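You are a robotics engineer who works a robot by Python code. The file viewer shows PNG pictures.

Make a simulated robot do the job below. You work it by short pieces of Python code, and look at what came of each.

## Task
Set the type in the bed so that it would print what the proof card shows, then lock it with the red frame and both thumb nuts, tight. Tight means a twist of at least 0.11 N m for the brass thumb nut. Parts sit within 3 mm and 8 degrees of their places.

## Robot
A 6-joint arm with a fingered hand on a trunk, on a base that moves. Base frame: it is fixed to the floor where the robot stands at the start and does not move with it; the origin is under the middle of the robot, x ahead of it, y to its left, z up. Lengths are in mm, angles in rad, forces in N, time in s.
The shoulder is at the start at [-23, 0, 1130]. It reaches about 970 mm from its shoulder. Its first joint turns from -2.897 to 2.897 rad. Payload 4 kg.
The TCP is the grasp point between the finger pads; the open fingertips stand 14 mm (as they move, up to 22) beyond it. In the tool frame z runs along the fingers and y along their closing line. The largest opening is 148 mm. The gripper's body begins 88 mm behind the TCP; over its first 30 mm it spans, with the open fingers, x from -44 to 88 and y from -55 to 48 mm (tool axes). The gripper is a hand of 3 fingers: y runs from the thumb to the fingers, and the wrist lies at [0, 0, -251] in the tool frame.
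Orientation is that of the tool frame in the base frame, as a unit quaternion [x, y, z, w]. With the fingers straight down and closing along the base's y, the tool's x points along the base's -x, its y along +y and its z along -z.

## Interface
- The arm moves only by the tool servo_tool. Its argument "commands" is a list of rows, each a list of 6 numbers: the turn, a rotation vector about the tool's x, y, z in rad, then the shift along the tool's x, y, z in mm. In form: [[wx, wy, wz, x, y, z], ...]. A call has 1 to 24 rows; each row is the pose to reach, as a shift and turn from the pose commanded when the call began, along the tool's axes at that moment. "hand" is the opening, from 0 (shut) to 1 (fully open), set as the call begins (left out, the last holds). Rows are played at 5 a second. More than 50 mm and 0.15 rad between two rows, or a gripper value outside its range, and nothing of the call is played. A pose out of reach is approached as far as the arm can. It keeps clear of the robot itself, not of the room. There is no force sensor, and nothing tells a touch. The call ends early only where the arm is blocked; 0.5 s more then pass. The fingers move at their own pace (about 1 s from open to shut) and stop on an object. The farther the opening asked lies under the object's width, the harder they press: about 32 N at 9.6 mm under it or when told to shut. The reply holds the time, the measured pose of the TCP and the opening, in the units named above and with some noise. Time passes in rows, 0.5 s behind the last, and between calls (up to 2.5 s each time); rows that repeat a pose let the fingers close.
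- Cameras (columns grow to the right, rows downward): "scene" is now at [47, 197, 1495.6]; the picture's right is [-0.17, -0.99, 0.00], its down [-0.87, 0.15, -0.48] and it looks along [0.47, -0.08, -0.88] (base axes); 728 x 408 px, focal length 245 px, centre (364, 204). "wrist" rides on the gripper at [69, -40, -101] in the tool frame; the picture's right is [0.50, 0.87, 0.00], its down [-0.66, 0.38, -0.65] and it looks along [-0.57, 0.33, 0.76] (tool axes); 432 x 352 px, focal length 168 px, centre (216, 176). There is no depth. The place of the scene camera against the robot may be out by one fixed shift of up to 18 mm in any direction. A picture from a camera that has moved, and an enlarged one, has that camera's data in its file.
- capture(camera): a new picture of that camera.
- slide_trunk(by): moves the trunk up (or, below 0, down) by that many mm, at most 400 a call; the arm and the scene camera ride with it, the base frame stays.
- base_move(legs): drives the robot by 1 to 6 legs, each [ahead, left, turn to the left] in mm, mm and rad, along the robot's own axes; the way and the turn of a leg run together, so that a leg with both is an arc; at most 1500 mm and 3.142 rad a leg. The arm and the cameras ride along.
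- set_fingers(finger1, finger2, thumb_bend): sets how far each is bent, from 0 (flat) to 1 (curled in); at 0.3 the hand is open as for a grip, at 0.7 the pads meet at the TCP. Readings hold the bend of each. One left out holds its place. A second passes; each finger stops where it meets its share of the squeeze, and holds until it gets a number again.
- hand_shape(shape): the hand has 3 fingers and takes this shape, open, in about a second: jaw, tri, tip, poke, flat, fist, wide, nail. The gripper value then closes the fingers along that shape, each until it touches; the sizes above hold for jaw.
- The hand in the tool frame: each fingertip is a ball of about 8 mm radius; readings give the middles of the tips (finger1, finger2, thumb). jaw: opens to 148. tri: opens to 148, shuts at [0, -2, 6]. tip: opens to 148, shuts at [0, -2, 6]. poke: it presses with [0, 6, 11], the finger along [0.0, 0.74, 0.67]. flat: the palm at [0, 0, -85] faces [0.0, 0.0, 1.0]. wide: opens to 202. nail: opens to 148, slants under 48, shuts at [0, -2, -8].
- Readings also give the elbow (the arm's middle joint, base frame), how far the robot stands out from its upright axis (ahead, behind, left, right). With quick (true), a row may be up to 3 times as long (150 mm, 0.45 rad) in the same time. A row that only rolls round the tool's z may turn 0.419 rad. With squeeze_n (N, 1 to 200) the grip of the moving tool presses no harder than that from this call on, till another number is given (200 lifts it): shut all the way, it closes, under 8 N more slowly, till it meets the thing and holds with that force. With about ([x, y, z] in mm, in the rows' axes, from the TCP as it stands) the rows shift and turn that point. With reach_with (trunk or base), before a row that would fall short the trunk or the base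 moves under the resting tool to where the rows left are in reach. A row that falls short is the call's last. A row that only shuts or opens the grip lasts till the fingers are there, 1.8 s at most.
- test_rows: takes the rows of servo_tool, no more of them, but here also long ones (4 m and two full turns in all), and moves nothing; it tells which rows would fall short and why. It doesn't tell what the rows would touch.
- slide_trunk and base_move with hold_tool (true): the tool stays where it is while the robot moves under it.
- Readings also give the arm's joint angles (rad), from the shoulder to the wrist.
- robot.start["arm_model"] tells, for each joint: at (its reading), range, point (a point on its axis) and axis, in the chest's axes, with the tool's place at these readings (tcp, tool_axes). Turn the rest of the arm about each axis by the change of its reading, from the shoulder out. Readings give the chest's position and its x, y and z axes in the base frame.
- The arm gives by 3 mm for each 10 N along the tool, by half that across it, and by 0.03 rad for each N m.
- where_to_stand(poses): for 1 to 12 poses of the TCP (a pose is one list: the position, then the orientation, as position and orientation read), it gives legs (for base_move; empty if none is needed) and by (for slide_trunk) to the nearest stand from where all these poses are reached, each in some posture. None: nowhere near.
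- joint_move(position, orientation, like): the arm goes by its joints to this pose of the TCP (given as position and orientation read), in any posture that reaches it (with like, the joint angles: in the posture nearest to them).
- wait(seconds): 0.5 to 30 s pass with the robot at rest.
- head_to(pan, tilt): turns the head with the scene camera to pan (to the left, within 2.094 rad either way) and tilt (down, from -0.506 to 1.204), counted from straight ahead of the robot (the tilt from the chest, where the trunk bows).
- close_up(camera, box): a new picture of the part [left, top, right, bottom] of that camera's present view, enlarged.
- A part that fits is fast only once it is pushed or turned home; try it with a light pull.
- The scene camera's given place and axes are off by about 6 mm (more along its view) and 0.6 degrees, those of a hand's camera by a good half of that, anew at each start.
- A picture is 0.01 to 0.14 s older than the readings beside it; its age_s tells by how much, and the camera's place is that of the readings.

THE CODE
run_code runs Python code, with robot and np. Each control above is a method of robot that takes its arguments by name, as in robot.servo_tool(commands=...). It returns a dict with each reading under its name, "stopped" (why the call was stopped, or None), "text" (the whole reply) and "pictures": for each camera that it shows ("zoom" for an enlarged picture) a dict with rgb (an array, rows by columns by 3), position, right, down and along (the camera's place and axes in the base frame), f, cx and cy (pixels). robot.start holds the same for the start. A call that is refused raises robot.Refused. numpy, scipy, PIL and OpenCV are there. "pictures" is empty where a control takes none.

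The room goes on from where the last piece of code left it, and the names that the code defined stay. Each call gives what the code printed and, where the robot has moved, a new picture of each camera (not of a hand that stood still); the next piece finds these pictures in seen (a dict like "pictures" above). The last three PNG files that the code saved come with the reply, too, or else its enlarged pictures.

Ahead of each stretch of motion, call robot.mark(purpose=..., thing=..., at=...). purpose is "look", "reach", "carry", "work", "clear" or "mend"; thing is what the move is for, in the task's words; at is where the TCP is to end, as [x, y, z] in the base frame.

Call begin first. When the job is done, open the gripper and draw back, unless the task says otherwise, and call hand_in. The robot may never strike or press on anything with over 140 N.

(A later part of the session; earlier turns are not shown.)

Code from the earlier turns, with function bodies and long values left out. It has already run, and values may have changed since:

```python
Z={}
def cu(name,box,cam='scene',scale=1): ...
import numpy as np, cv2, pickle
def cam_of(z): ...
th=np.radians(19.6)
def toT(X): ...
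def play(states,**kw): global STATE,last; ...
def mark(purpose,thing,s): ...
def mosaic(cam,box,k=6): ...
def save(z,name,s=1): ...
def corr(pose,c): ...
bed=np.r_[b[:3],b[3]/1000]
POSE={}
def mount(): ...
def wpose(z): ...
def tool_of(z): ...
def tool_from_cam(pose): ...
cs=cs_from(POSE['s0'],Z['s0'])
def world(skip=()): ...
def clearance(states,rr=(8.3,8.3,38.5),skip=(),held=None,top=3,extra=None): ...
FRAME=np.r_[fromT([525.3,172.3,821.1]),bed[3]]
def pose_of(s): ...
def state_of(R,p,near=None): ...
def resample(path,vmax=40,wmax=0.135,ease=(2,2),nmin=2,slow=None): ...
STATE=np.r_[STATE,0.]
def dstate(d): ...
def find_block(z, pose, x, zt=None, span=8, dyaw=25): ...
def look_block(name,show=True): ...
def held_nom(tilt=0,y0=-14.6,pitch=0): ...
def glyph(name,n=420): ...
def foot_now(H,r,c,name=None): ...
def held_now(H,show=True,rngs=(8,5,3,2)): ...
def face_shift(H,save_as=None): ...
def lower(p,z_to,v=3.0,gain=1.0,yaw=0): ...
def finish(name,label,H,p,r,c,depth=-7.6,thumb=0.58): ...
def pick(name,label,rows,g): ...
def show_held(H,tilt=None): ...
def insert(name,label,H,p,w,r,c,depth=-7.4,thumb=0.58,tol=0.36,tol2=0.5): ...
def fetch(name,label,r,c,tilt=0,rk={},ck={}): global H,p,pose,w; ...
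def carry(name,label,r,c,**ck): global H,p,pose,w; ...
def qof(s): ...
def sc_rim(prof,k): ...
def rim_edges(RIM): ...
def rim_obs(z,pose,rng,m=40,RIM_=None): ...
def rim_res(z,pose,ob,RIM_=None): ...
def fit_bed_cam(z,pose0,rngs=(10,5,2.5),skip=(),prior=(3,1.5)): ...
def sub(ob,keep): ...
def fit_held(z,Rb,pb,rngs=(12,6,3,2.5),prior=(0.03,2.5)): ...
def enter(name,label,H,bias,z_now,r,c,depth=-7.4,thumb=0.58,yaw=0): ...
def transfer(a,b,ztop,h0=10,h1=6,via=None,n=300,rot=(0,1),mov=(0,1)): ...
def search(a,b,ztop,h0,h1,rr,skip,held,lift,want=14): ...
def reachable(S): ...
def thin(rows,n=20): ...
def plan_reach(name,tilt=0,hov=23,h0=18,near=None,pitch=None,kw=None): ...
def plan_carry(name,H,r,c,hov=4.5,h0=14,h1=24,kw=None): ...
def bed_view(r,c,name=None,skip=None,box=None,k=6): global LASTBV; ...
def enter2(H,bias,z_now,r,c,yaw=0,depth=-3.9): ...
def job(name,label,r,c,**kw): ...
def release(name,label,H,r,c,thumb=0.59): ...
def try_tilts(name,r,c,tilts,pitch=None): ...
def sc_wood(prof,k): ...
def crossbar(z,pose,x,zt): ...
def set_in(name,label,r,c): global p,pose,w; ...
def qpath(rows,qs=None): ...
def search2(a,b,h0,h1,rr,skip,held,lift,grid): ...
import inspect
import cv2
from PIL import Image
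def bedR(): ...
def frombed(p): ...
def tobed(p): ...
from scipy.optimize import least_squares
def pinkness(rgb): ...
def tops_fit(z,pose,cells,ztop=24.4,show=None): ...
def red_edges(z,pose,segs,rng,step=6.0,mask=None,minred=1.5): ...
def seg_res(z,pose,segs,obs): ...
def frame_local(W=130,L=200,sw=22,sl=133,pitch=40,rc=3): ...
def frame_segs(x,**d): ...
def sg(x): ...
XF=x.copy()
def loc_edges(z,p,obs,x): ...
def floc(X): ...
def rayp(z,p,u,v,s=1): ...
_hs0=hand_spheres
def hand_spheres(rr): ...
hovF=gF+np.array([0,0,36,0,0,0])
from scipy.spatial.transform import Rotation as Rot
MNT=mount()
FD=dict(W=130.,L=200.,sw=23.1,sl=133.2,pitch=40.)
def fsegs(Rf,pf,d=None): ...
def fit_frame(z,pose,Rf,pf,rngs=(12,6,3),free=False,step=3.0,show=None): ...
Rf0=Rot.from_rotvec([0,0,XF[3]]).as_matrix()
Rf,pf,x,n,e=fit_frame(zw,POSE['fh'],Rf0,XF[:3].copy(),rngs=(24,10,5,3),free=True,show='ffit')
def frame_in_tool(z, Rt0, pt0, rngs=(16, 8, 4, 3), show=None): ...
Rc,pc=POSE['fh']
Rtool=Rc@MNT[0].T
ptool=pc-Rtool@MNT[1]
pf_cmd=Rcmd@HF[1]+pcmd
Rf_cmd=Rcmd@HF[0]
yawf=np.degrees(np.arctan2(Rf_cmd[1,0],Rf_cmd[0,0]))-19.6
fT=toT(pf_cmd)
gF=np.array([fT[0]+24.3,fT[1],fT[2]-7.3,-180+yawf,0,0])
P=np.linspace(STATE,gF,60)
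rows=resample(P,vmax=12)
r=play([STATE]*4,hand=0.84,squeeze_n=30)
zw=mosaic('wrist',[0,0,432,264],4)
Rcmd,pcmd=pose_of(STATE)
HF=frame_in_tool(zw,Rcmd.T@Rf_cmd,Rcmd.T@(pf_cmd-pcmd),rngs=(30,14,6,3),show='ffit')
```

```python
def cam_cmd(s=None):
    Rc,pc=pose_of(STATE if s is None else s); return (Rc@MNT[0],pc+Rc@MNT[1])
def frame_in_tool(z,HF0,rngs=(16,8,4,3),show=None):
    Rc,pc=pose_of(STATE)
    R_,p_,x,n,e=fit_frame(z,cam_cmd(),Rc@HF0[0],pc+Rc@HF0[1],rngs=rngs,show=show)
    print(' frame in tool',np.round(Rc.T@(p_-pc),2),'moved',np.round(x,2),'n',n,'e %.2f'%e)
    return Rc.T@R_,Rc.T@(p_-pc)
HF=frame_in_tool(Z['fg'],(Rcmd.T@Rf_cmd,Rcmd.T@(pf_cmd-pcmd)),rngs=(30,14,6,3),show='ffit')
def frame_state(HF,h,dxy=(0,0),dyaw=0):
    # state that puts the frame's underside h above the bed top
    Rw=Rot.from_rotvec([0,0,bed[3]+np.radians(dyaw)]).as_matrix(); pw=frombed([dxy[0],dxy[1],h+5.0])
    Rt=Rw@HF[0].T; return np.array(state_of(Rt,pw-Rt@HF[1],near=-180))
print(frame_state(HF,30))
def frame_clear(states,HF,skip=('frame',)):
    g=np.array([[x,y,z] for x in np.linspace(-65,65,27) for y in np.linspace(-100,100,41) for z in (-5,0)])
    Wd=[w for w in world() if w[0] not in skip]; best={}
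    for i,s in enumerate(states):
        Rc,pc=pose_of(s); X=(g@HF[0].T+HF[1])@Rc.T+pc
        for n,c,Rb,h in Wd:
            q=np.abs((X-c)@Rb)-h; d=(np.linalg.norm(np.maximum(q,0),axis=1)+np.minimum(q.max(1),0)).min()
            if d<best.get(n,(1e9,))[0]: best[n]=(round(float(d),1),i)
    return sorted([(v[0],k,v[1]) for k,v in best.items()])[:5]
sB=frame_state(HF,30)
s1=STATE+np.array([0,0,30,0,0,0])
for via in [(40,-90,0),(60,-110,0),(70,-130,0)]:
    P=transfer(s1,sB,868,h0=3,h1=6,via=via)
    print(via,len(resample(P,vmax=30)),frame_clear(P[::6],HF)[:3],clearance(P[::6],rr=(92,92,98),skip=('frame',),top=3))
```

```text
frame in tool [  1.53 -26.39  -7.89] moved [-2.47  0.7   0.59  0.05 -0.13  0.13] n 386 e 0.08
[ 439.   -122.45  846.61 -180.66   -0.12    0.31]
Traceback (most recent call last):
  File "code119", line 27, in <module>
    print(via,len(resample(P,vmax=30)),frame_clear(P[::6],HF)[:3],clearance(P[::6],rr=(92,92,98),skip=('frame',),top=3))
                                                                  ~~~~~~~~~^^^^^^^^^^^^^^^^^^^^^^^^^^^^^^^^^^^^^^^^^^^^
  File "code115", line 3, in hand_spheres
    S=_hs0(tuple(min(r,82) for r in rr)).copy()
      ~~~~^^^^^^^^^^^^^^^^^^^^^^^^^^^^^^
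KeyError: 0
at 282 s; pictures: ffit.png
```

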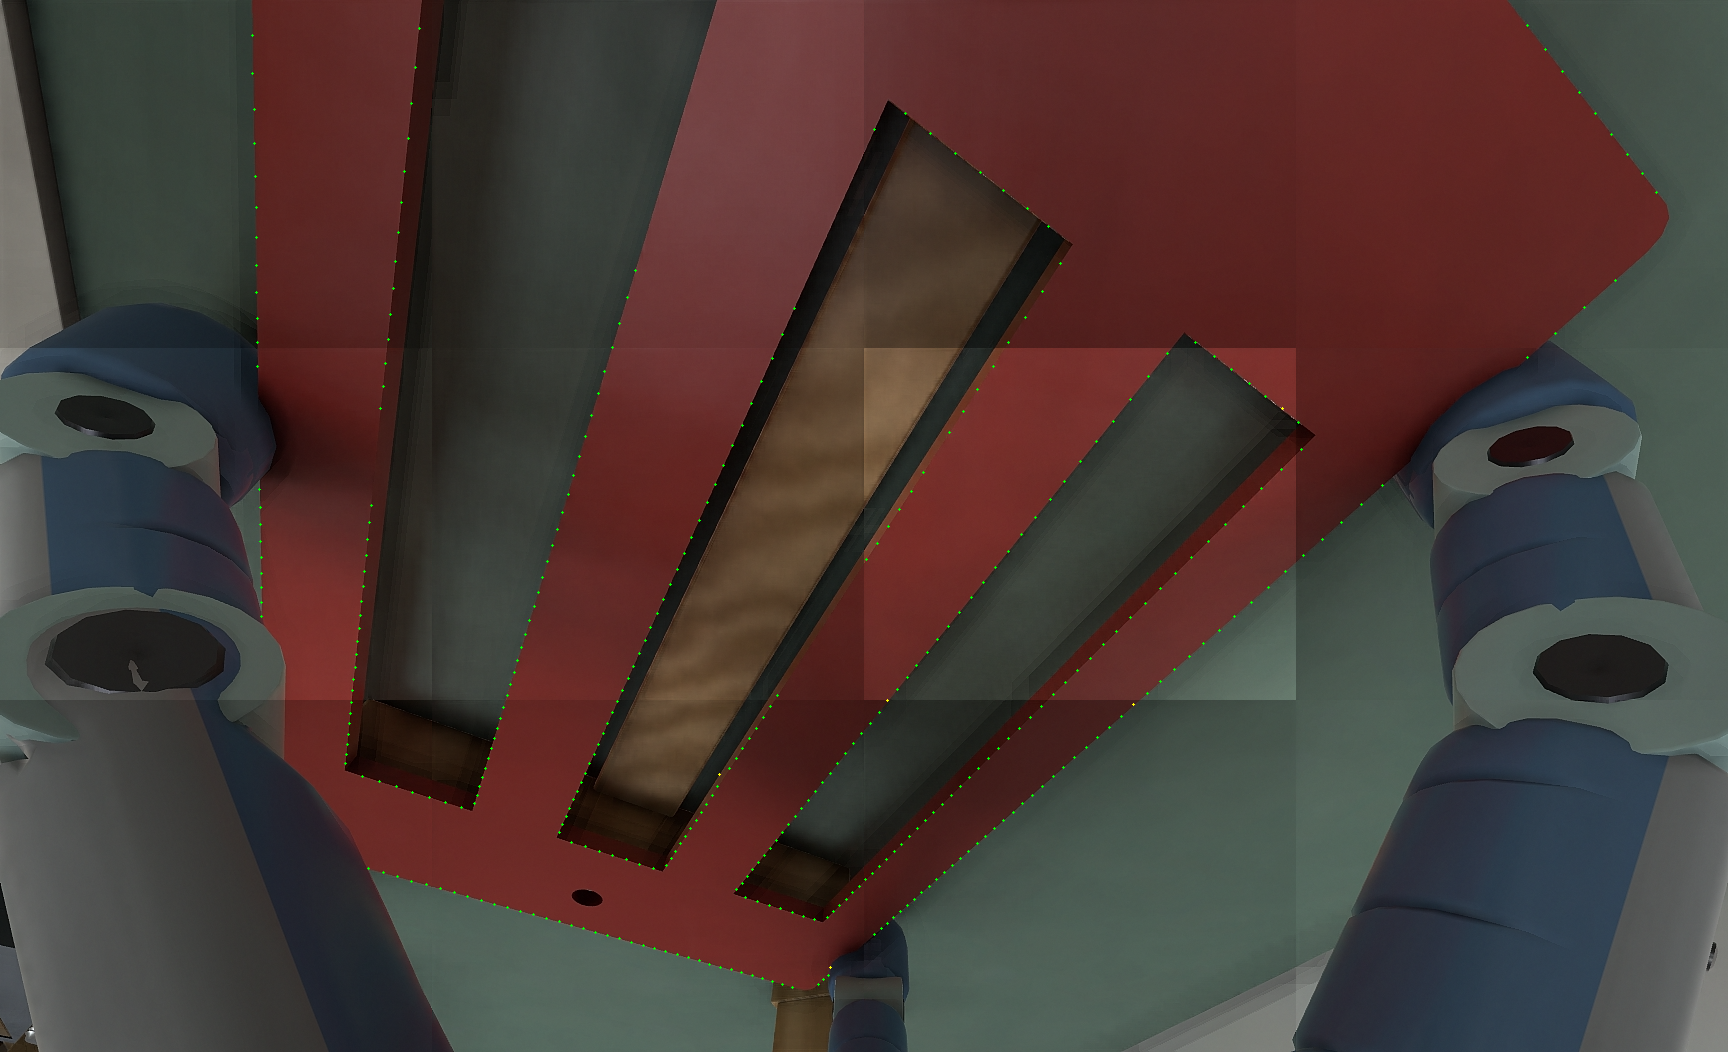

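```python
import dis, types
def gl(code):
    s={i.argval for i in dis.get_instructions(code) if i.opname=='LOAD_GLOBAL'}
    for c in code.co_consts:
        if isinstance(c,types.CodeType): s|=gl(c)
    return s
import builtins
new={'f','x','r','O','o','z','p','P','S','Rc','pc','Rf','pf','MNT','HF','XF','REL','nx','n','e','t','d','u','v','w','b','g','rows','grid','res','best','via','s1','sB','cc','im','pts','views','sg','fT','FD','Rot','W_','zs','zw','zb','zc','zn','ps','pb','k','o_','zt','gF','Rtool','ptool','Rcmd','pcmd','gl','floc','rayp','fsegs','zf','zl','zz','rng','rr_'}
for k_,v_ in list(globals().items())+[('_hs0',_hs0)]:
    if inspect.isfunction(v_) and v_.__globals__ is globals():
        c=gl(v_.__code__)&new
        if c: print(k_,c)
FDIM=dict(FD); FD=np.array([[np.sqrt(3)/2,0.5],[-np.sqrt(3)/2,0.5],[0,-1.]])
for fn in (fsegs,fit_frame):
    def ren(code):
        return code.replace(co_names=tuple('FDIM' if n=='FD' else n for n in code.co_names),co_consts=tuple(ren(c) if isinstance(c,types.CodeType) else c for c in code.co_consts))
    fn.__code__=ren(fn.__code__)
try: print(hand_spheres((82,82,82))[[0,7,14,20]])
except Exception as ex: print(repr(ex))
for via in [(40,-90,0),(60,-110,0),(70,-130,0)]:
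    P=transfer(s1,sB,868,h0=3,h1=6,via=via)
    print(via,len(resample(P,vmax=30)),frame_clear(P[::6],HF)[:3],clearance(P[::6],rr=(92,92,98),skip=('frame',),top=3))
```

```text
Rz {'Rot'}
rv {'Rot'}
f {'views', 'sg', 'O'}
ik {'Rot'}
rows_from {'Rot'}
tip_sil {'FD'}
sym {'FD'}
tipfit {'FD'}
silres {'FD'}
bundle2 {'Rot'}
cs_from {'Rot'}
show_held {'Rot'}
rel_pocket {'Rot'}
set_in {'p', 'w'}
floc {'XF'}
_hs0 {'FD'}
fsegs {'FD'}
fit_frame {'Rot', 'fsegs', 'FD'}
cam_cmd {'MNT'}
frame_state {'Rot'}
gl {'gl'}
_hs0 {'FD'}
ValueError('operands could not be broadcast together with shapes (2,) (3,) ')
Traceback (most recent call last):
  File "code120", line 22, in <module>
    print(via,len(resample(P,vmax=30)),frame_clear(P[::6],HF)[:3],clearance(P[::6],rr=(92,92,98),skip=('frame',),top=3))
                                                                  ~~~~~~~~~^^^^^^^^^^^^^^^^^^^^^^^^^^^^^^^^^^^^^^^^^^^^
  File "code115", line 3, in hand_spheres
    S=_hs0(tuple(min(r,82) for r in rr)).copy()
      ~~~~^^^^^^^^^^^^^^^^^^^^^^^^^^^^^^
ValueError: operands could not be broadcast together with shapes (2,) (3,)
at 282 s; pictures: none, as the robot has not moved
```

```python
FD=np.array([[np.sqrt(3)/2,0.5,0],[-np.sqrt(3)/2,0.5,0],[0,-1.,0]])
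print(hand_spheres((82,82,82))[[0,7,14,20]])
for via in [(40,-90,0),(60,-110,0),(70,-130,0),(50,-60,0)]:
    P=transfer(s1,sB,868,h0=3,h1=6,via=via)
    print(via,len(resample(P,vmax=30)),frame_clear(P[::6],HF)[:4],clearance(P[::6],rr=(92,92,98),skip=('frame',),top=3))
    print(np.round(P[::30,:3]))
```

```text
[[ 71.62  41.35   6.     9.3    0.  ]
 [-71.62  41.35   6.     9.3    0.  ]
 [  0.   -82.7    6.     9.3    0.  ]
 [  0.   -37.   -86.    12.     2.  ]]
(40, -90, 0) 15 [(6.5, 'A1', 53), (6.5, 'A2', 53), (6.5, 'A3', 53), (6.5, 'D', 53)] [(13.9, 'A1', 53, 14), (14.2, 'Y1', 53, 14), (16.8, 'leaf', 53, 0)]
[[ 550.  170.  844.]
 [ 551.  162.  856.]
 [ 553.  125.  864.]
 [ 554.   68.  868.]
 [ 551.    6.  868.]
 [ 540.  -50.  868.]
 [ 522.  -91.  868.]
 [ 499. -116.  868.]
 [ 474. -125.  867.]
 [ 452. -125.  864.]
 [ 440. -123.  856.]]
(60, -110, 0) 16 [(6.5, 'A1', 53), (6.5, 'A2', 53), (6.5, 'A3', 53), (6.5, 'D', 53)] [(13.9, 'A1', 53, 14), (14.2, 'Y1', 53, 14), (16.8, 'leaf', 53, 0)]
[[ 550.  170.  844.]
 [ 552.  161.  856.]
 [ 558.  120.  864.]
 [ 566.   57.  868.]
 [ 567.  -11.  868.]
 [ 560.  -70.  868.]
 [ 542. -111.  868.]
 [ 514. -131.  868.]
 [ 483. -134.  867.]
 [ 456. -129.  864.]
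 [ 440. -123.  856.]]
(70, -130, 0) 17 [(6.5, 'A1', 53), (6.5, 'A2', 53), (6.5, 'A3', 53), (6.5, 'D', 53)] [(13.9, 'A1', 53, 14), (14.2, 'Y1', 53, 14), (16.8, 'leaf', 53, 0)]
[[ 550.  170.  844.]
 [ 552.  160.  856.]
 [ 561.  114.  864.]
 [ 571.   45.  868.]
 [ 576.  -28.  868.]
 [ 570.  -90.  868.]
 [ 551. -130.  868.]
 [ 522. -146.  868.]
 [ 488. -144.  867.]
 [ 457. -132.  864.]
 [ 440. -123.  856.]]
(50, -60, 0) 15 [(6.5, 'A1', 53), (6.5, 'A2', 53), (6.5, 'A3', 53), (6.5, 'D', 53)] [(13.9, 'A1', 53, 14), (14.2, 'Y1', 53, 14), (16.8, 'leaf', 53, 0)]
[[ 550.  170.  844.]
 [ 551.  164.  856.]
 [ 556.  133.  864.]
 [ 560.   85.  868.]
 [ 559.   31.  868.]
 [ 550.  -20.  868.]
 [ 532.  -62.  868.]
 [ 507.  -93.  868.]
 [ 478. -111.  867.]
 [ 454. -119.  864.]
 [ 440. -122.  856.]]
at 282 s; pictures: none, as the robot has not moved
```

```python
mark('carry','red frame',frame_state(HF,5))
rows=resample(np.linspace(STATE,s1,40),vmax=10)
r=play(rows); print(len(rows),r['fingertips'],r['position'])
zw=mosaic('wrist',[0,0,432,264],4); Z['fg2']=zw
HF=frame_in_tool(zw,HF,rngs=(30,14,6,3))
print(frame_state(HF,30))
```

```text
6 [[80.5, 46.5, -0.3], [-80.3, 45.9, 0.1], [0.3, -93.0, -1.7]] [460.7, 343.5, 843.3]
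 frame in tool [  2.15 -35.25  22.39] moved [ -8.55  -2.4  -30.28  -0.06   0.15   0.15] n 413 e 0.09
[ 447.94 -123.2   876.95 -180.81   -0.12    0.15]
at 284 s; pictures: scene, wrist, 1637_zoom.png, 1638_zoom.png, 1639_zoom.png
```

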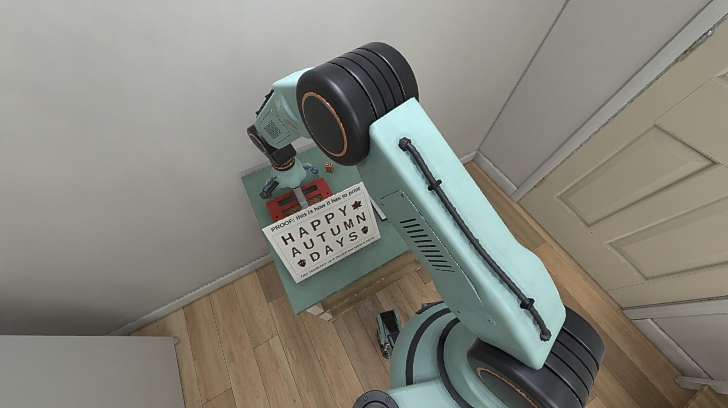

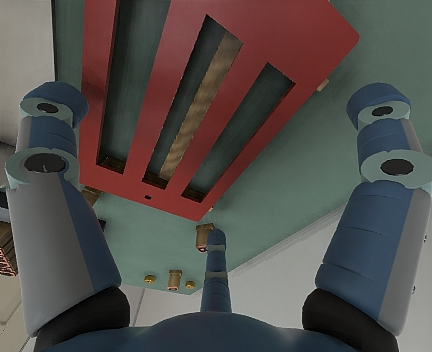

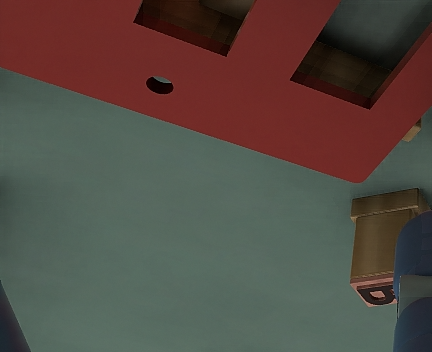

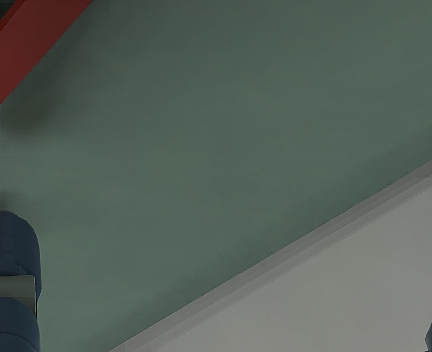

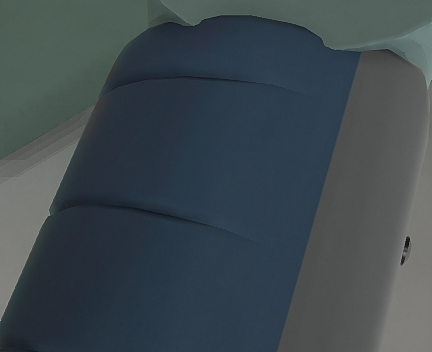

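```python
def pin(z,u,v,j,off=10.0):
    d=MNT[0]@np.array([(u-z['cx'])/z['f'],(v-z['cy'])/z['f'],1]); o_=MNT[1]
    rad=FD[j]; lat=np.cross([0,0,1.],rad)
    if lat@o_<0: lat=-lat
    t=(off-o_@lat)/(d@lat); X=o_+t*d
    return np.round([X@rad,X[2]],1)
z=Z['fg']
for off in (8,10):
    print('off',off)
    print('grasp thumb DIP',pin(z,104,416,2,off),'PIP',pin(z,135,650,2,off+1),'tip 97.9,-4.1')
    print('grasp f1 DIP',pin(z,1531,446,0,off),'PIP',pin(z,1601,667,0,off+1),'tip 92,-0.3')
    z0=dict(f=168*2,cx=432,cy=352)
    print('jaw open thumb DIP',pin(z0,166,229,2,off),'PIP',pin(z0,137,324,2,off+1),'f1',pin(z0,699,232,0,off),pin(z0,735,331,0,off+1),'tip 82,6')
a=cu('t1',[0,60,108,148],'wrist',2); a=cu('t2',[324,60,432,148],'wrist',2); a=cu('t3',[200,215,236,290],'wrist',2)
```

```text
off 8
grasp thumb DIP [ 94.  -25.6] PIP [ 73.4 -52. ] tip 97.9,-4.1
grasp f1 DIP [ 86.7 -21.3] PIP [ 72.3 -52. ] tip 92,-0.3
jaw open thumb DIP [ 79.  -15.7] PIP [ 66.9 -46.7] f1 [ 77.9 -14. ] [ 66.3 -47. ] tip 82,6
off 10
grasp thumb DIP [ 92.2 -28. ] PIP [ 72.2 -53.5] tip 97.9,-4.1
grasp f1 DIP [ 85.1 -23.8] PIP [ 71.1 -53.5] tip 92,-0.3
jaw open thumb DIP [ 77.6 -18.4] PIP [ 65.9 -48.3] f1 [ 76.5 -16.7] [ 65.3 -48.6] tip 82,6
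t1 4.00 times; it has an f, cx and cy of its own 672.3 864.0 464.0
t2 4.00 times; it has an f, cx and cy of its own 672.3 -432.0 464.0
t3 4.69 times; it has an f, cx and cy of its own 788.9 206.6 -183.0
at 284 s; pictures: t1.png, t2.png, t3.png
```

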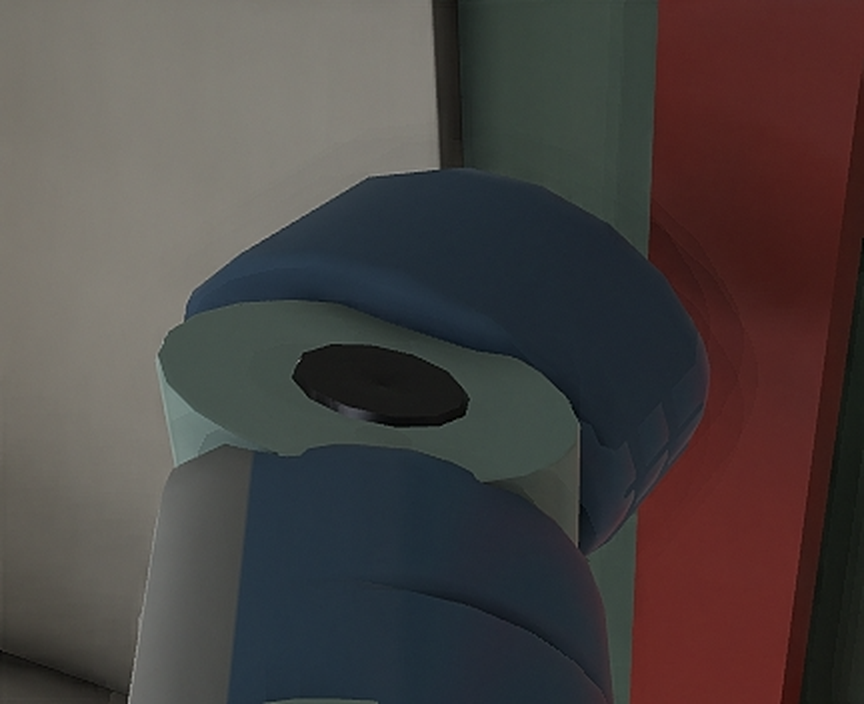

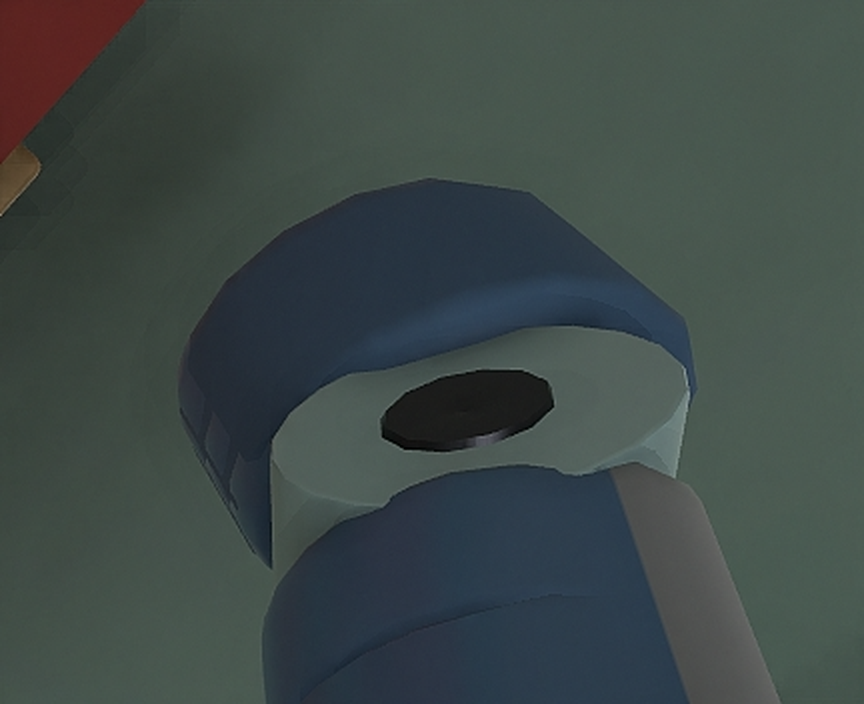

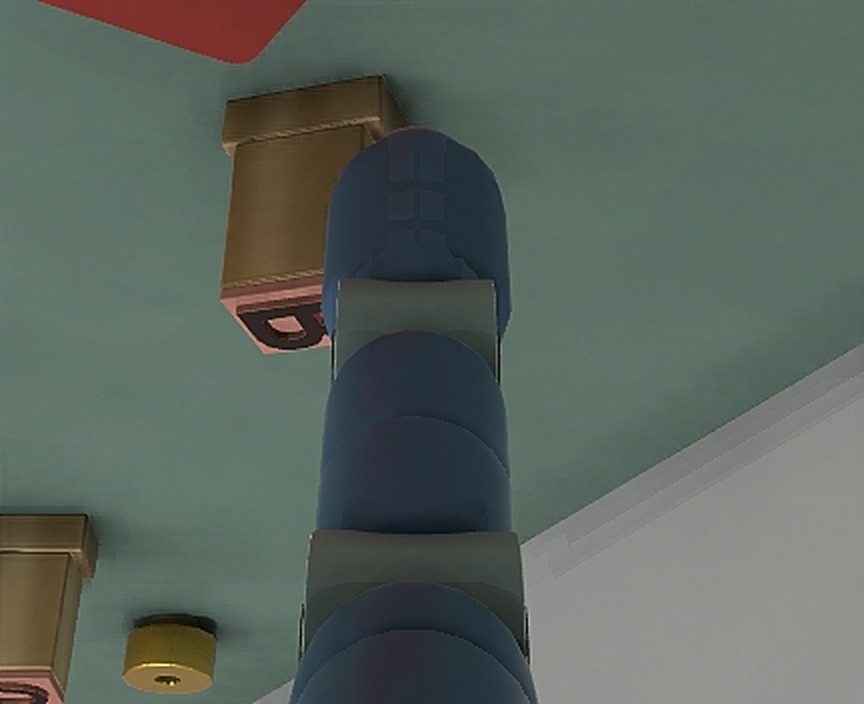

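```python
Rcmd,pcmd=pose_of(STATE)
pf_cmd=Rcmd@HF[1]+pcmd; Rf_cmd=Rcmd@HF[0]
yawf=np.degrees(np.arctan2(Rf_cmd[1,0],Rf_cmd[0,0]))-19.6
fT=toT(pf_cmd); print(fT,yawf)
FRAME[:]=[pf_cmd[0],pf_cmd[1],pf_cmd[2],np.radians(yawf+19.6)]
gF=np.array([fT[0]+24.0,fT[1],fT[2]-8.5,-180+yawf,0,-1.5])
P=np.linspace(STATE,gF,60)
u=np.minimum(1,np.linspace(0,2.2,60))[:,None]; u=u*u*(3-2*u)
for i in (0,1,3,4,5): P[:,i]=STATE[i]+u[:,0]*(gF[i]-STATE[i])
P[:,2]=STATE[2]+(gF[2]-STATE[2])*np.linspace(0,1,60)**1.6
print(clearance(P[::3],rr=(109,109,109),top=4))
rows=resample(P,vmax=9); print(np.round(rows,1))
mark('mend','red frame',gF)
r=play(rows,hand=1.0)
print(len(rows),r['fingertips'],r['finger_gap'],r['position'])
r=play([STATE]*5,hand=0.77,squeeze_n=200)
print(r['fingertips'],r['finger_gap'],r['bend'],r['position'],pose_of(STATE)[1])
zw=mosaic('wrist',[0,0,432,264],4); Z['fg3']=zw
Rcmd,pcmd=pose_of(STATE)
HF=frame_in_tool(zw,(Rcmd.T@Rf_cmd,Rcmd.T@(pf_cmd-pcmd)),rngs=(30,14,6,3),show='ffit')
```

```text
[515.25 171.9  821.63] 0.3608193335577319
[(6.7, 'frame', 19, 7), (14.1, 'cardback', 9, 14), (16.6, 'table', 19, 14), (22.3, 'R', 18, 7)]
[[ 548.3  170.2  842.9 -179.9    0.    -0.3]
 [ 544.   171.   840.6 -179.8    0.    -0.9]
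 [ 539.3  171.9  835.4 -179.6    0.    -1.5]
 [ 539.2  171.9  828.  -179.6    0.    -1.5]
 [ 539.2  171.9  820.5 -179.6    0.    -1.5]
 [ 539.2  171.9  815.6 -179.6    0.    -1.5]
 [ 539.2  171.9  813.1 -179.6    0.    -1.5]]
7 [[93.6, 54.5, -11.0], [-96.1, 54.5, -11.2], [0.0, -109.5, -13.6]] 201.1 [449.9, 340.7, 814.3]
[[62.3, 45.4, 6.5], [-61.4, 45.6, 7.3], [-0.2, -98.0, -3.0]] 147.4 [0.32, 0.33, 0.23] [449.4, 342.3, 816.5] [450.34 342.83 813.13]
 frame in tool [  0.47 -26.17  -5.71] moved [-2.28 -0.48 -3.48 -0.01 -0.3   0.02] n 379 e 0.07
at 287 s; pictures: scene, wrist, ffit.png
```

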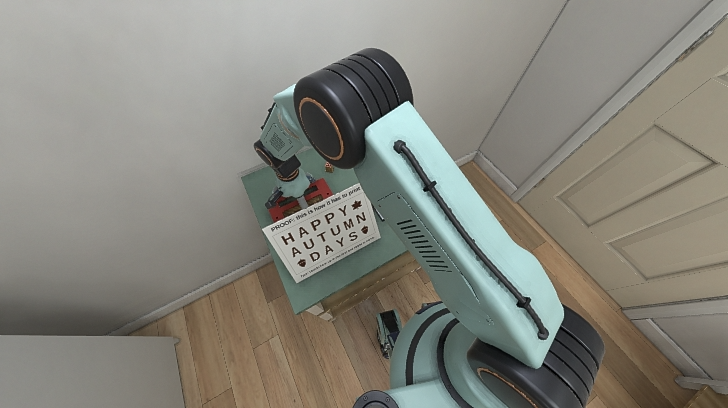

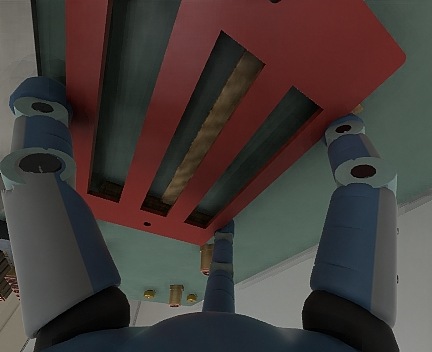

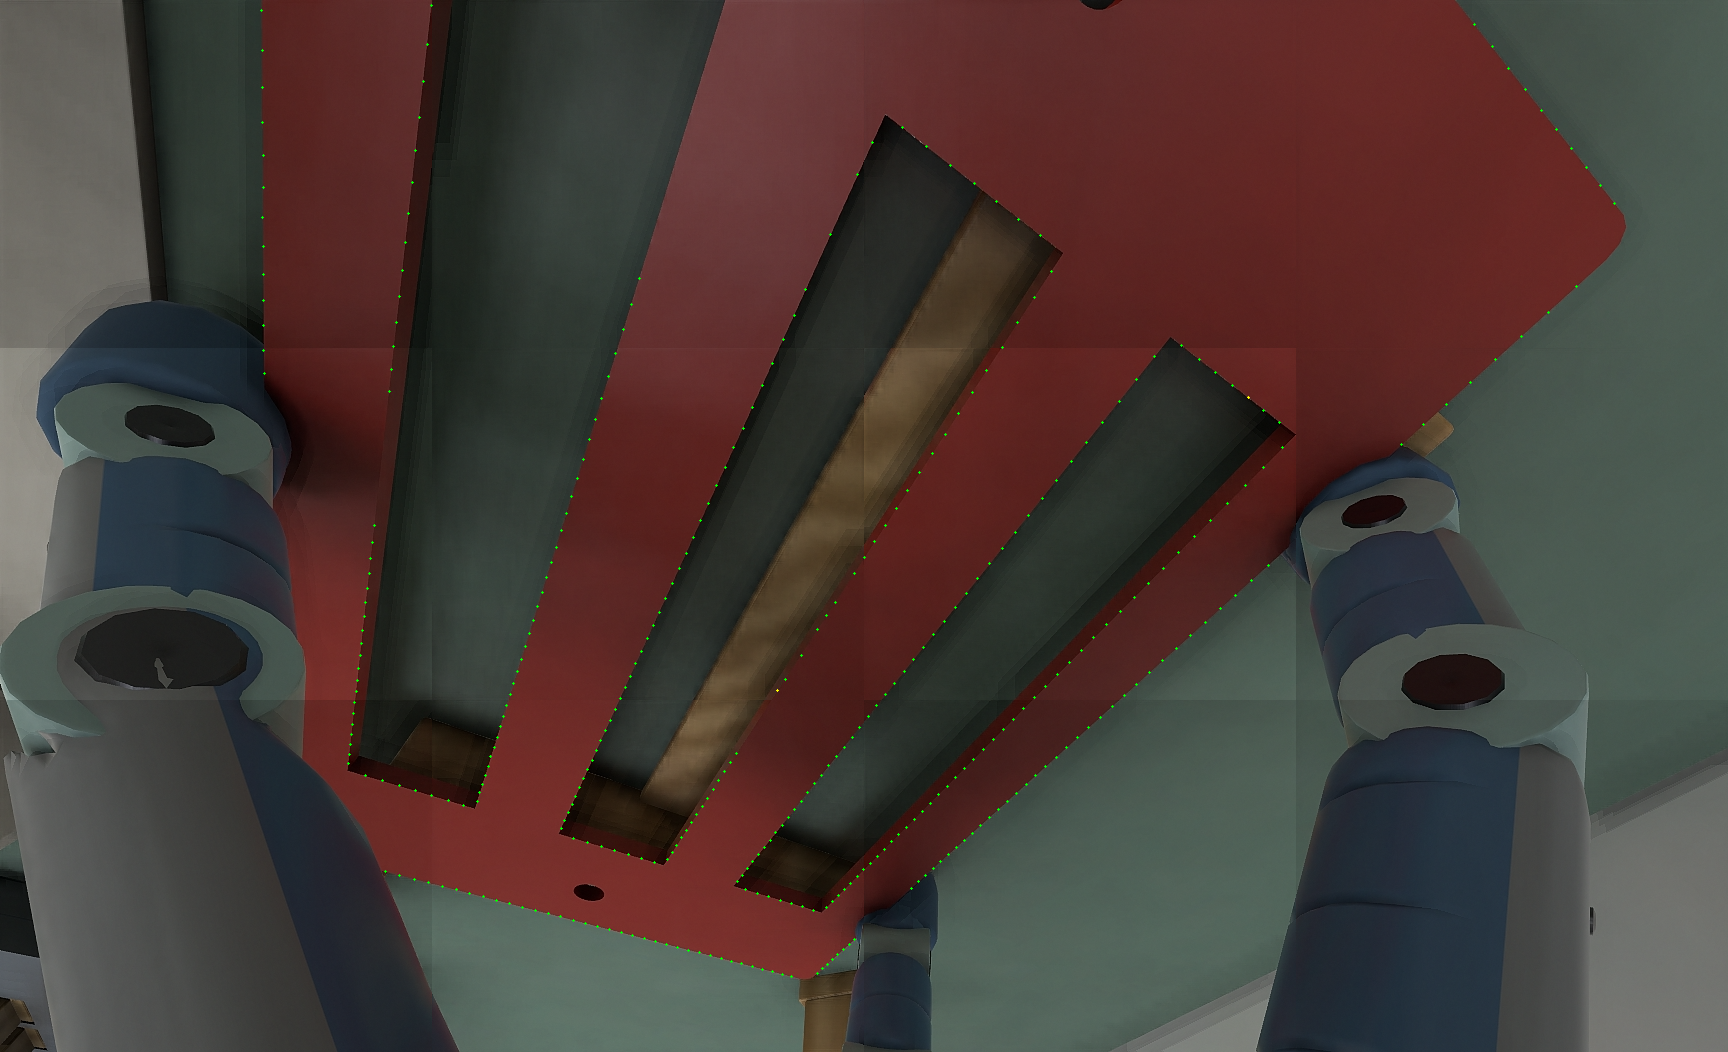

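```python
s1=STATE+np.array([0,0,28,0,0,0])
mark('carry','red frame',frame_state(HF,0))
rows=resample(np.linspace(STATE,s1,40),vmax=8)
r=play(rows); print(len(rows),r['fingertips'],r['position'],pose_of(STATE)[1])
zw=mosaic('wrist',[0,0,432,264],4); Z['fg4']=zw
HF0=HF
HF=frame_in_tool(zw,HF,rngs=(30,14,6,3),show='ffit')
print(frame_state(HF,30))
```

```text
6 [[73.7, 42.4, 3.7], [-72.9, 42.9, 2.8], [0.9, -85.9, 4.0]] [449.9, 341.7, 842.2] [450.34 342.83 841.13]
 frame in tool [  0.51 -30.28  -2.23] moved [ -3.79  -1.33  -3.59   8.68 -22.5    0.47] n 103 e 0.11
[ 439.65 -121.67  840.75 -181.15   -0.62   23.04]
at 289 s; pictures: scene, wrist, ffit.png
```

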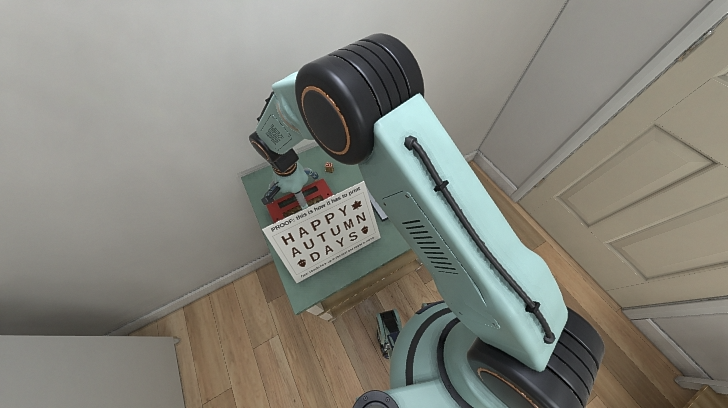

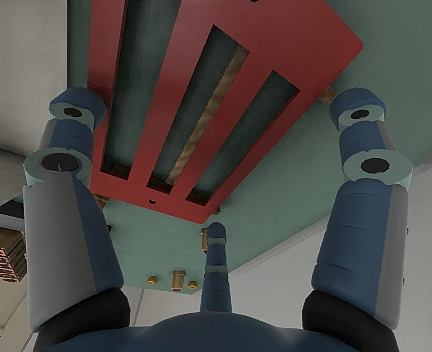

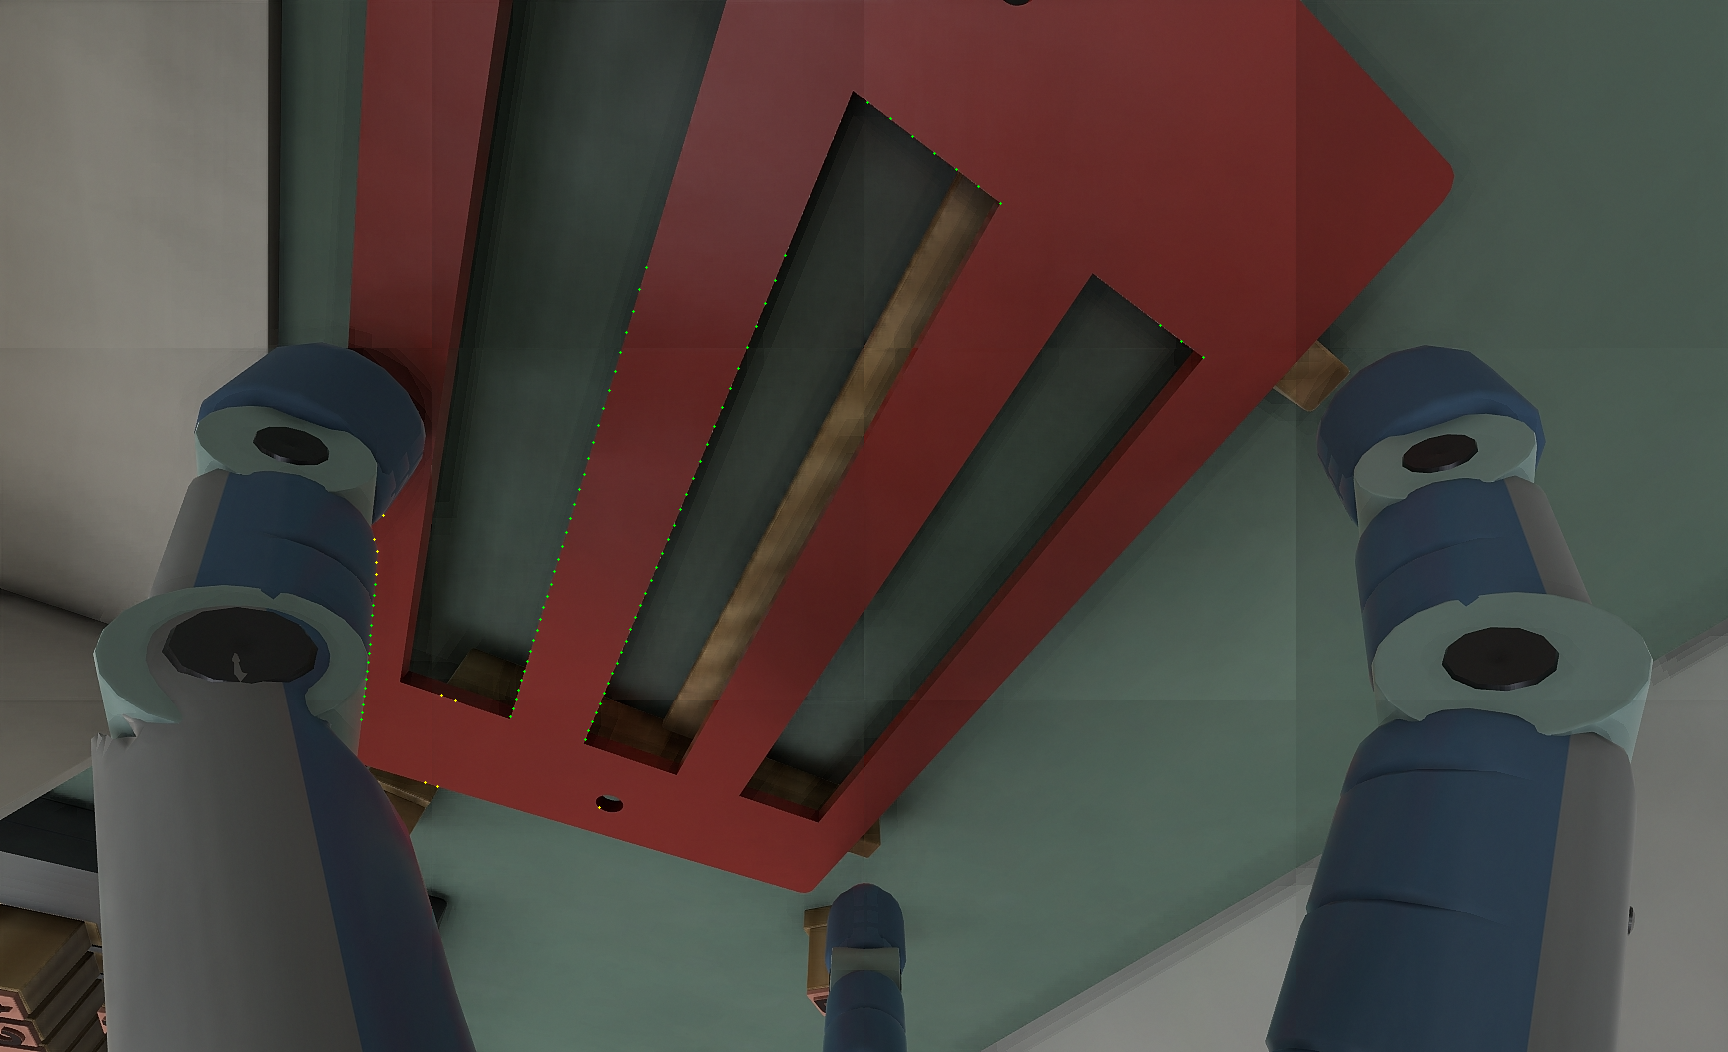

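```python
Rcmd,pcmd=pose_of(STATE)
z=Z['fg4']
best=None
for dx in (-6,-9,-12):
    pf0=pf_cmd+np.array([np.cos(th),np.sin(th),0])*(dx-2)
    R_,p_,x,n,e=fit_frame(z,cam_cmd(),Rf_cmd,pf0,rngs=(24,12,6,3))
    print(dx,np.round(x,2),n,round(e,2),toT(p_))
    if best is None or n>best[0]: best=(n,R_,p_)
Rf_cmd,pf_cmd=best[1],best[2]
def inframe(u,v,zf,z=z):
    o_,d=rayp(z,cam_cmd(),u,v); o2=Rf_cmd.T@(o_-pf_cmd); d2=Rf_cmd.T@d
    return np.round(o2+d2*(zf-o2[2])/d2[2],1)
print('beam near side',inframe(958,180,-5),inframe(662,725,-5), 'crossbar end',inframe(1350,372,-5),inframe(1310,410,-5))
z3=Z['fg3']
print('thumb loaded',pin(z3,169,426,2,9),pin(z3,161,648,2,10),' f1',pin(z3,1374,511,0,9+6),pin(z3,1453,681,0,10+3))
print('now r=86: thumb',pin(z,291,445,2,9),pin(z,240,644,2,10),' f1',pin(z,1440,453,0,9),pin(z,1500,658,0,10))
z0=dict(f=168,cx=216,cy=176)
print('r=30 thumb',pin(z0,162.5,147,2,9),pin(z0,101,164,2,10),'r=16 f1',pin(z0,259,148,0,9),pin(z0,301,172,0,10))
a=cu('rest1',[262,172,338,226],'scene',2)
```

```text
-6 [ 2.36  1.39 -1.15 -0.11  0.08  0.6 ] 402 0.07 [509.93 172.42 820.48]
-9 [ 5.18  2.4  -1.15 -0.11  0.08  0.6 ] 402 0.07 [509.93 172.42 820.48]
-12 [ 8.01  3.4  -1.15 -0.11  0.08  0.6 ] 402 0.07 [509.93 172.42 820.48]
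beam near side [ 5.8 66.  -5. ] [  3.4 -56.9  -5. ] crossbar end [77.5 77.4 -5. ] [77.1 70.1 -5. ]
thumb loaded [ 89.4 -24.2] [ 71.8 -51.8]  f1 [ 67.6 -30. ] [ 62.1 -52. ]
now r=86: thumb [ 81.5 -18.7] [ 68.2 -48.7]  f1 [ 80.4 -17.3] [ 67.4 -48.8]
r=30 thumb [ 40.5 -14.3] [ 58.1 -43. ] r=16 f1 [33.3 -8.8] [ 46.3 -39.8]
rest1 7.56 times; it has an f, cx and cy of its own 1854.2 847.6 241.8
at 289 s; pictures: rest1.png
```

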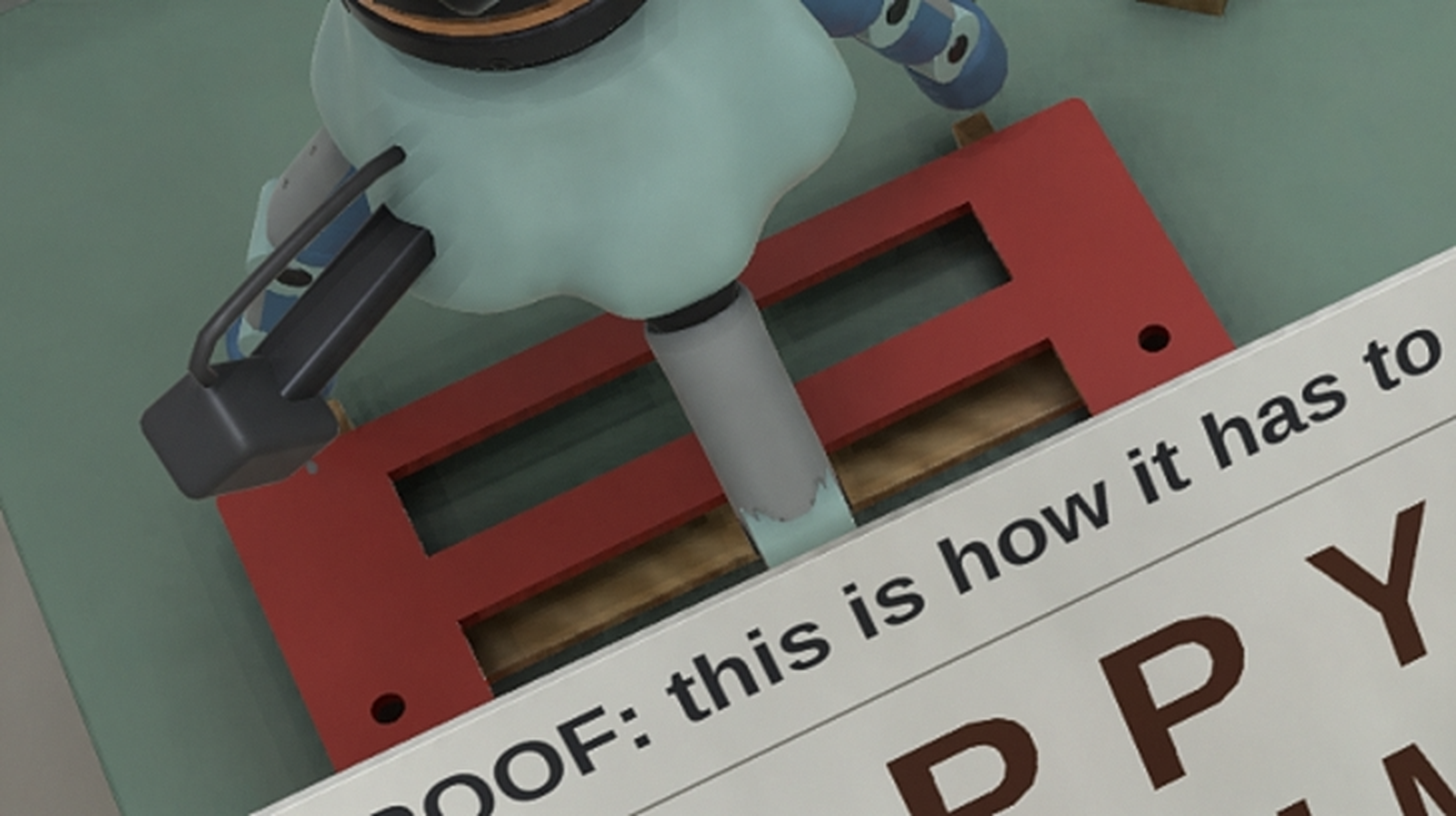

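```python
zs=Z['rest1']; ps=corr(cam_of(zs),cs)
Rs,p_s,x,n,e=fit_frame(zs,ps,Rf_cmd,pf_cmd,rngs=(10,5,3)); print(np.round(x,2),n,e,toT(p_s))
def inf2(u,v,zf):
    o_,d=rayp(zs,ps,u,v,2); o2=Rs.T@(o_-p_s); d2=Rs.T@d
    return np.round(o2+d2*(zf-o2[2])/d2[2],1)
print('bottom edge on table',inf2(490,680,-21.3),inf2(1082,405,-21.3))
for zf in (-5,-10,-13,-16): print(zf,'top edge scene',inf2(480,660,zf),inf2(1070,385,zf),' wrist',inframe(958,180,zf),inframe(662,725,zf))
Image.fromarray(zs['rgb'][240:360,220:400]).resize((1080,720),Image.BICUBIC).save('beam.png')
zz=Z['fh']; Rk,pk=Rf,pf
def inf3(u,v,zf):
    o_,d=rayp(zz,POSE['fh'],u,v); o2=Rk.T@(o_-pk); d2=Rk.T@d
    return np.round(o2+d2*(zf-o2[2])/d2[2],1)
for zf in (-5,-10,-13,-16): print(zf,'first view far side',inf3(984,230,zf),inf3(700,725,zf),'near',inf3(890,160,zf))
```

```text
[-1.29 -0.27  1.25 -0.    0.    0.02] 228 0.059637459598574624 [508.63 172.6  821.73]
bottom edge on table [  8.3  67.3 -21.3] [  5.6 -68.4 -21.3]
-5 top edge scene [ 3.9 66.3 -5. ] [  1.7 -66.3  -5. ]  wrist [ 5.8 66.  -5. ] [  3.4 -56.9  -5. ]
-10 top edge scene [  6.9  66.7 -10. ] [  4.7 -66.9 -10. ]  wrist [  6.5  66.  -10. ] [  4. -62. -10.]
-13 top edge scene [  8.7  66.9 -13. ] [  6.5 -67.3 -13. ]  wrist [  6.9  66.  -13. ] [  4.4 -65.1 -13. ]
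-16 top edge scene [ 10.5  67.1 -16. ] [  8.3 -67.7 -16. ]  wrist [  7.3  66.  -16. ] [  4.8 -68.2 -16. ]
-5 first view far side [ 7.  66.2 -5. ] [  7.3 -57.   -5. ] near [-10.2  66.1  -5. ]
-10 first view far side [  7.8  66.1 -10. ] [  8.1 -61.9 -10. ] near [-10.1  66.  -10. ]
-13 first view far side [  8.3  66.  -13. ] [  8.6 -64.9 -13. ] near [ -9.9  65.9 -13. ]
-16 first view far side [  8.8  66.  -16. ] [  9.2 -67.8 -16. ] near [ -9.8  65.9 -16. ]
at 289 s; pictures: beam.png
```

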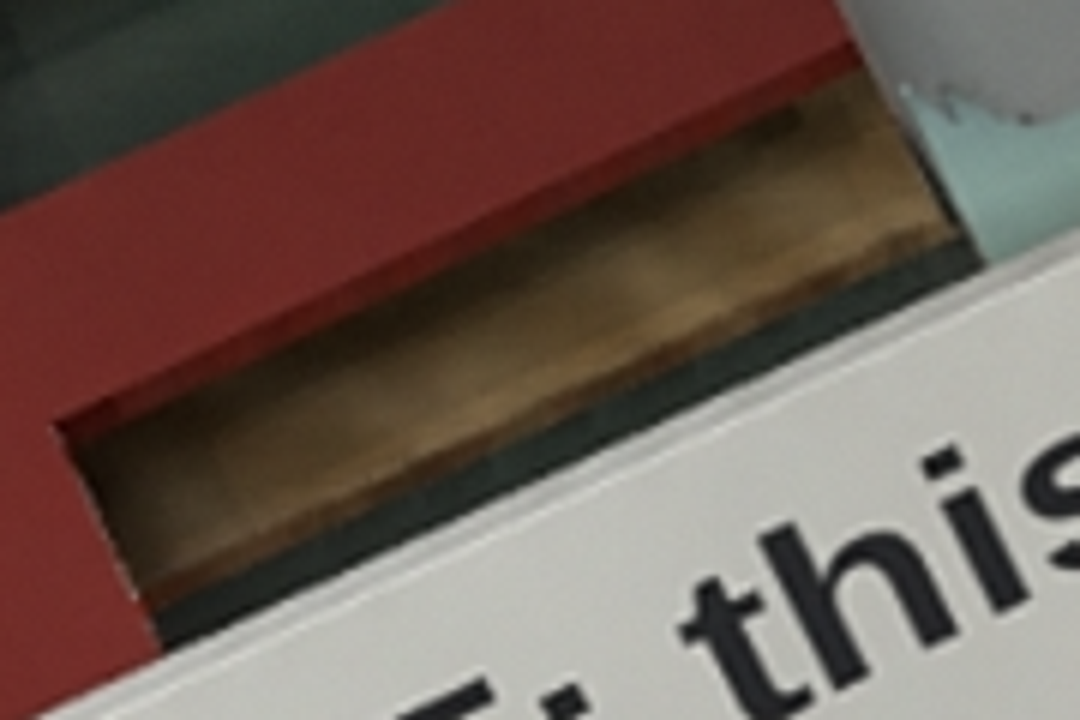

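```python
def bend(r): return float(0.7-(r-8)/185.)
yawf=np.degrees(np.arctan2(Rf_cmd[1,0],Rf_cmd[0,0]))-19.6
fT=toT(pf_cmd); ux=np.array([np.cos(np.radians(yawf)),np.sin(np.radians(yawf))])
FRAME[:]=[pf_cmd[0],pf_cmd[1],pf_cmd[2],np.radians(yawf+19.6)]
gS=np.r_[fT[:2]+20.8*ux,fT[2]-2,-180+yawf,0,0]
hS=gS.copy(); hS[2]=847
print(STATE,hS, clearance([hS,gS],rr=(35,35,60),skip=('frame',)))
rows=[STATE+(hS-STATE)*np.array([a,a,b,a,a,a]) for a,b in ((0.15,0.6),(0.55,1),(0.9,1),(1,1))]
mark('mend','red frame',gS)
r=play(rows,hand=0.42,squeeze_n=24)
print(r['fingertips'])
r=robot.set_fingers(finger1=bend(35),finger2=bend(35),thumb_bend=bend(60))
print(r['fingertips'],r['bend'],r['position'])
zw=mosaic('wrist',[0,0,432,264],4); Z['fs1']=zw
Rcmd,pcmd=pose_of(STATE)
HF=frame_in_tool(zw,(Rcmd.T@Rf_cmd,Rcmd.T@(pf_cmd-pcmd)),rngs=(20,10,5,3),show='ffit'); print(HF[0])
```

```text
[ 539.25  171.9   841.13 -179.64    0.     -1.5 ] [ 530.73  172.77  847.   -179.04    0.      0.  ] [(3.9, 'table', 1, 0), (48.2, 'cardback', 0, 18), (65.2, 'card', 0, 31)]
[[44.9, 26.2, 6.6], [-44.9, 26.3, 6.4], [0.1, -57.5, 6.4]]
[[30.7, 17.8, 5.2], [-31.1, 18.2, 5.8], [-1.0, -60.0, 6.0]] [0.55, 0.55, 0.43] [440.9, 340.1, 847.3]
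 frame in tool [ -1.33 -20.86  25.96] moved [ 0.41 -1.26  0.56 -0.38 -0.03  0.13] n 348 e 0.07
[[ 0.    1.    0.01]
 [ 1.   -0.    0.  ]
 [ 0.    0.01 -1.  ]]
at 291 s; pictures: scene, wrist, ffit.png
```

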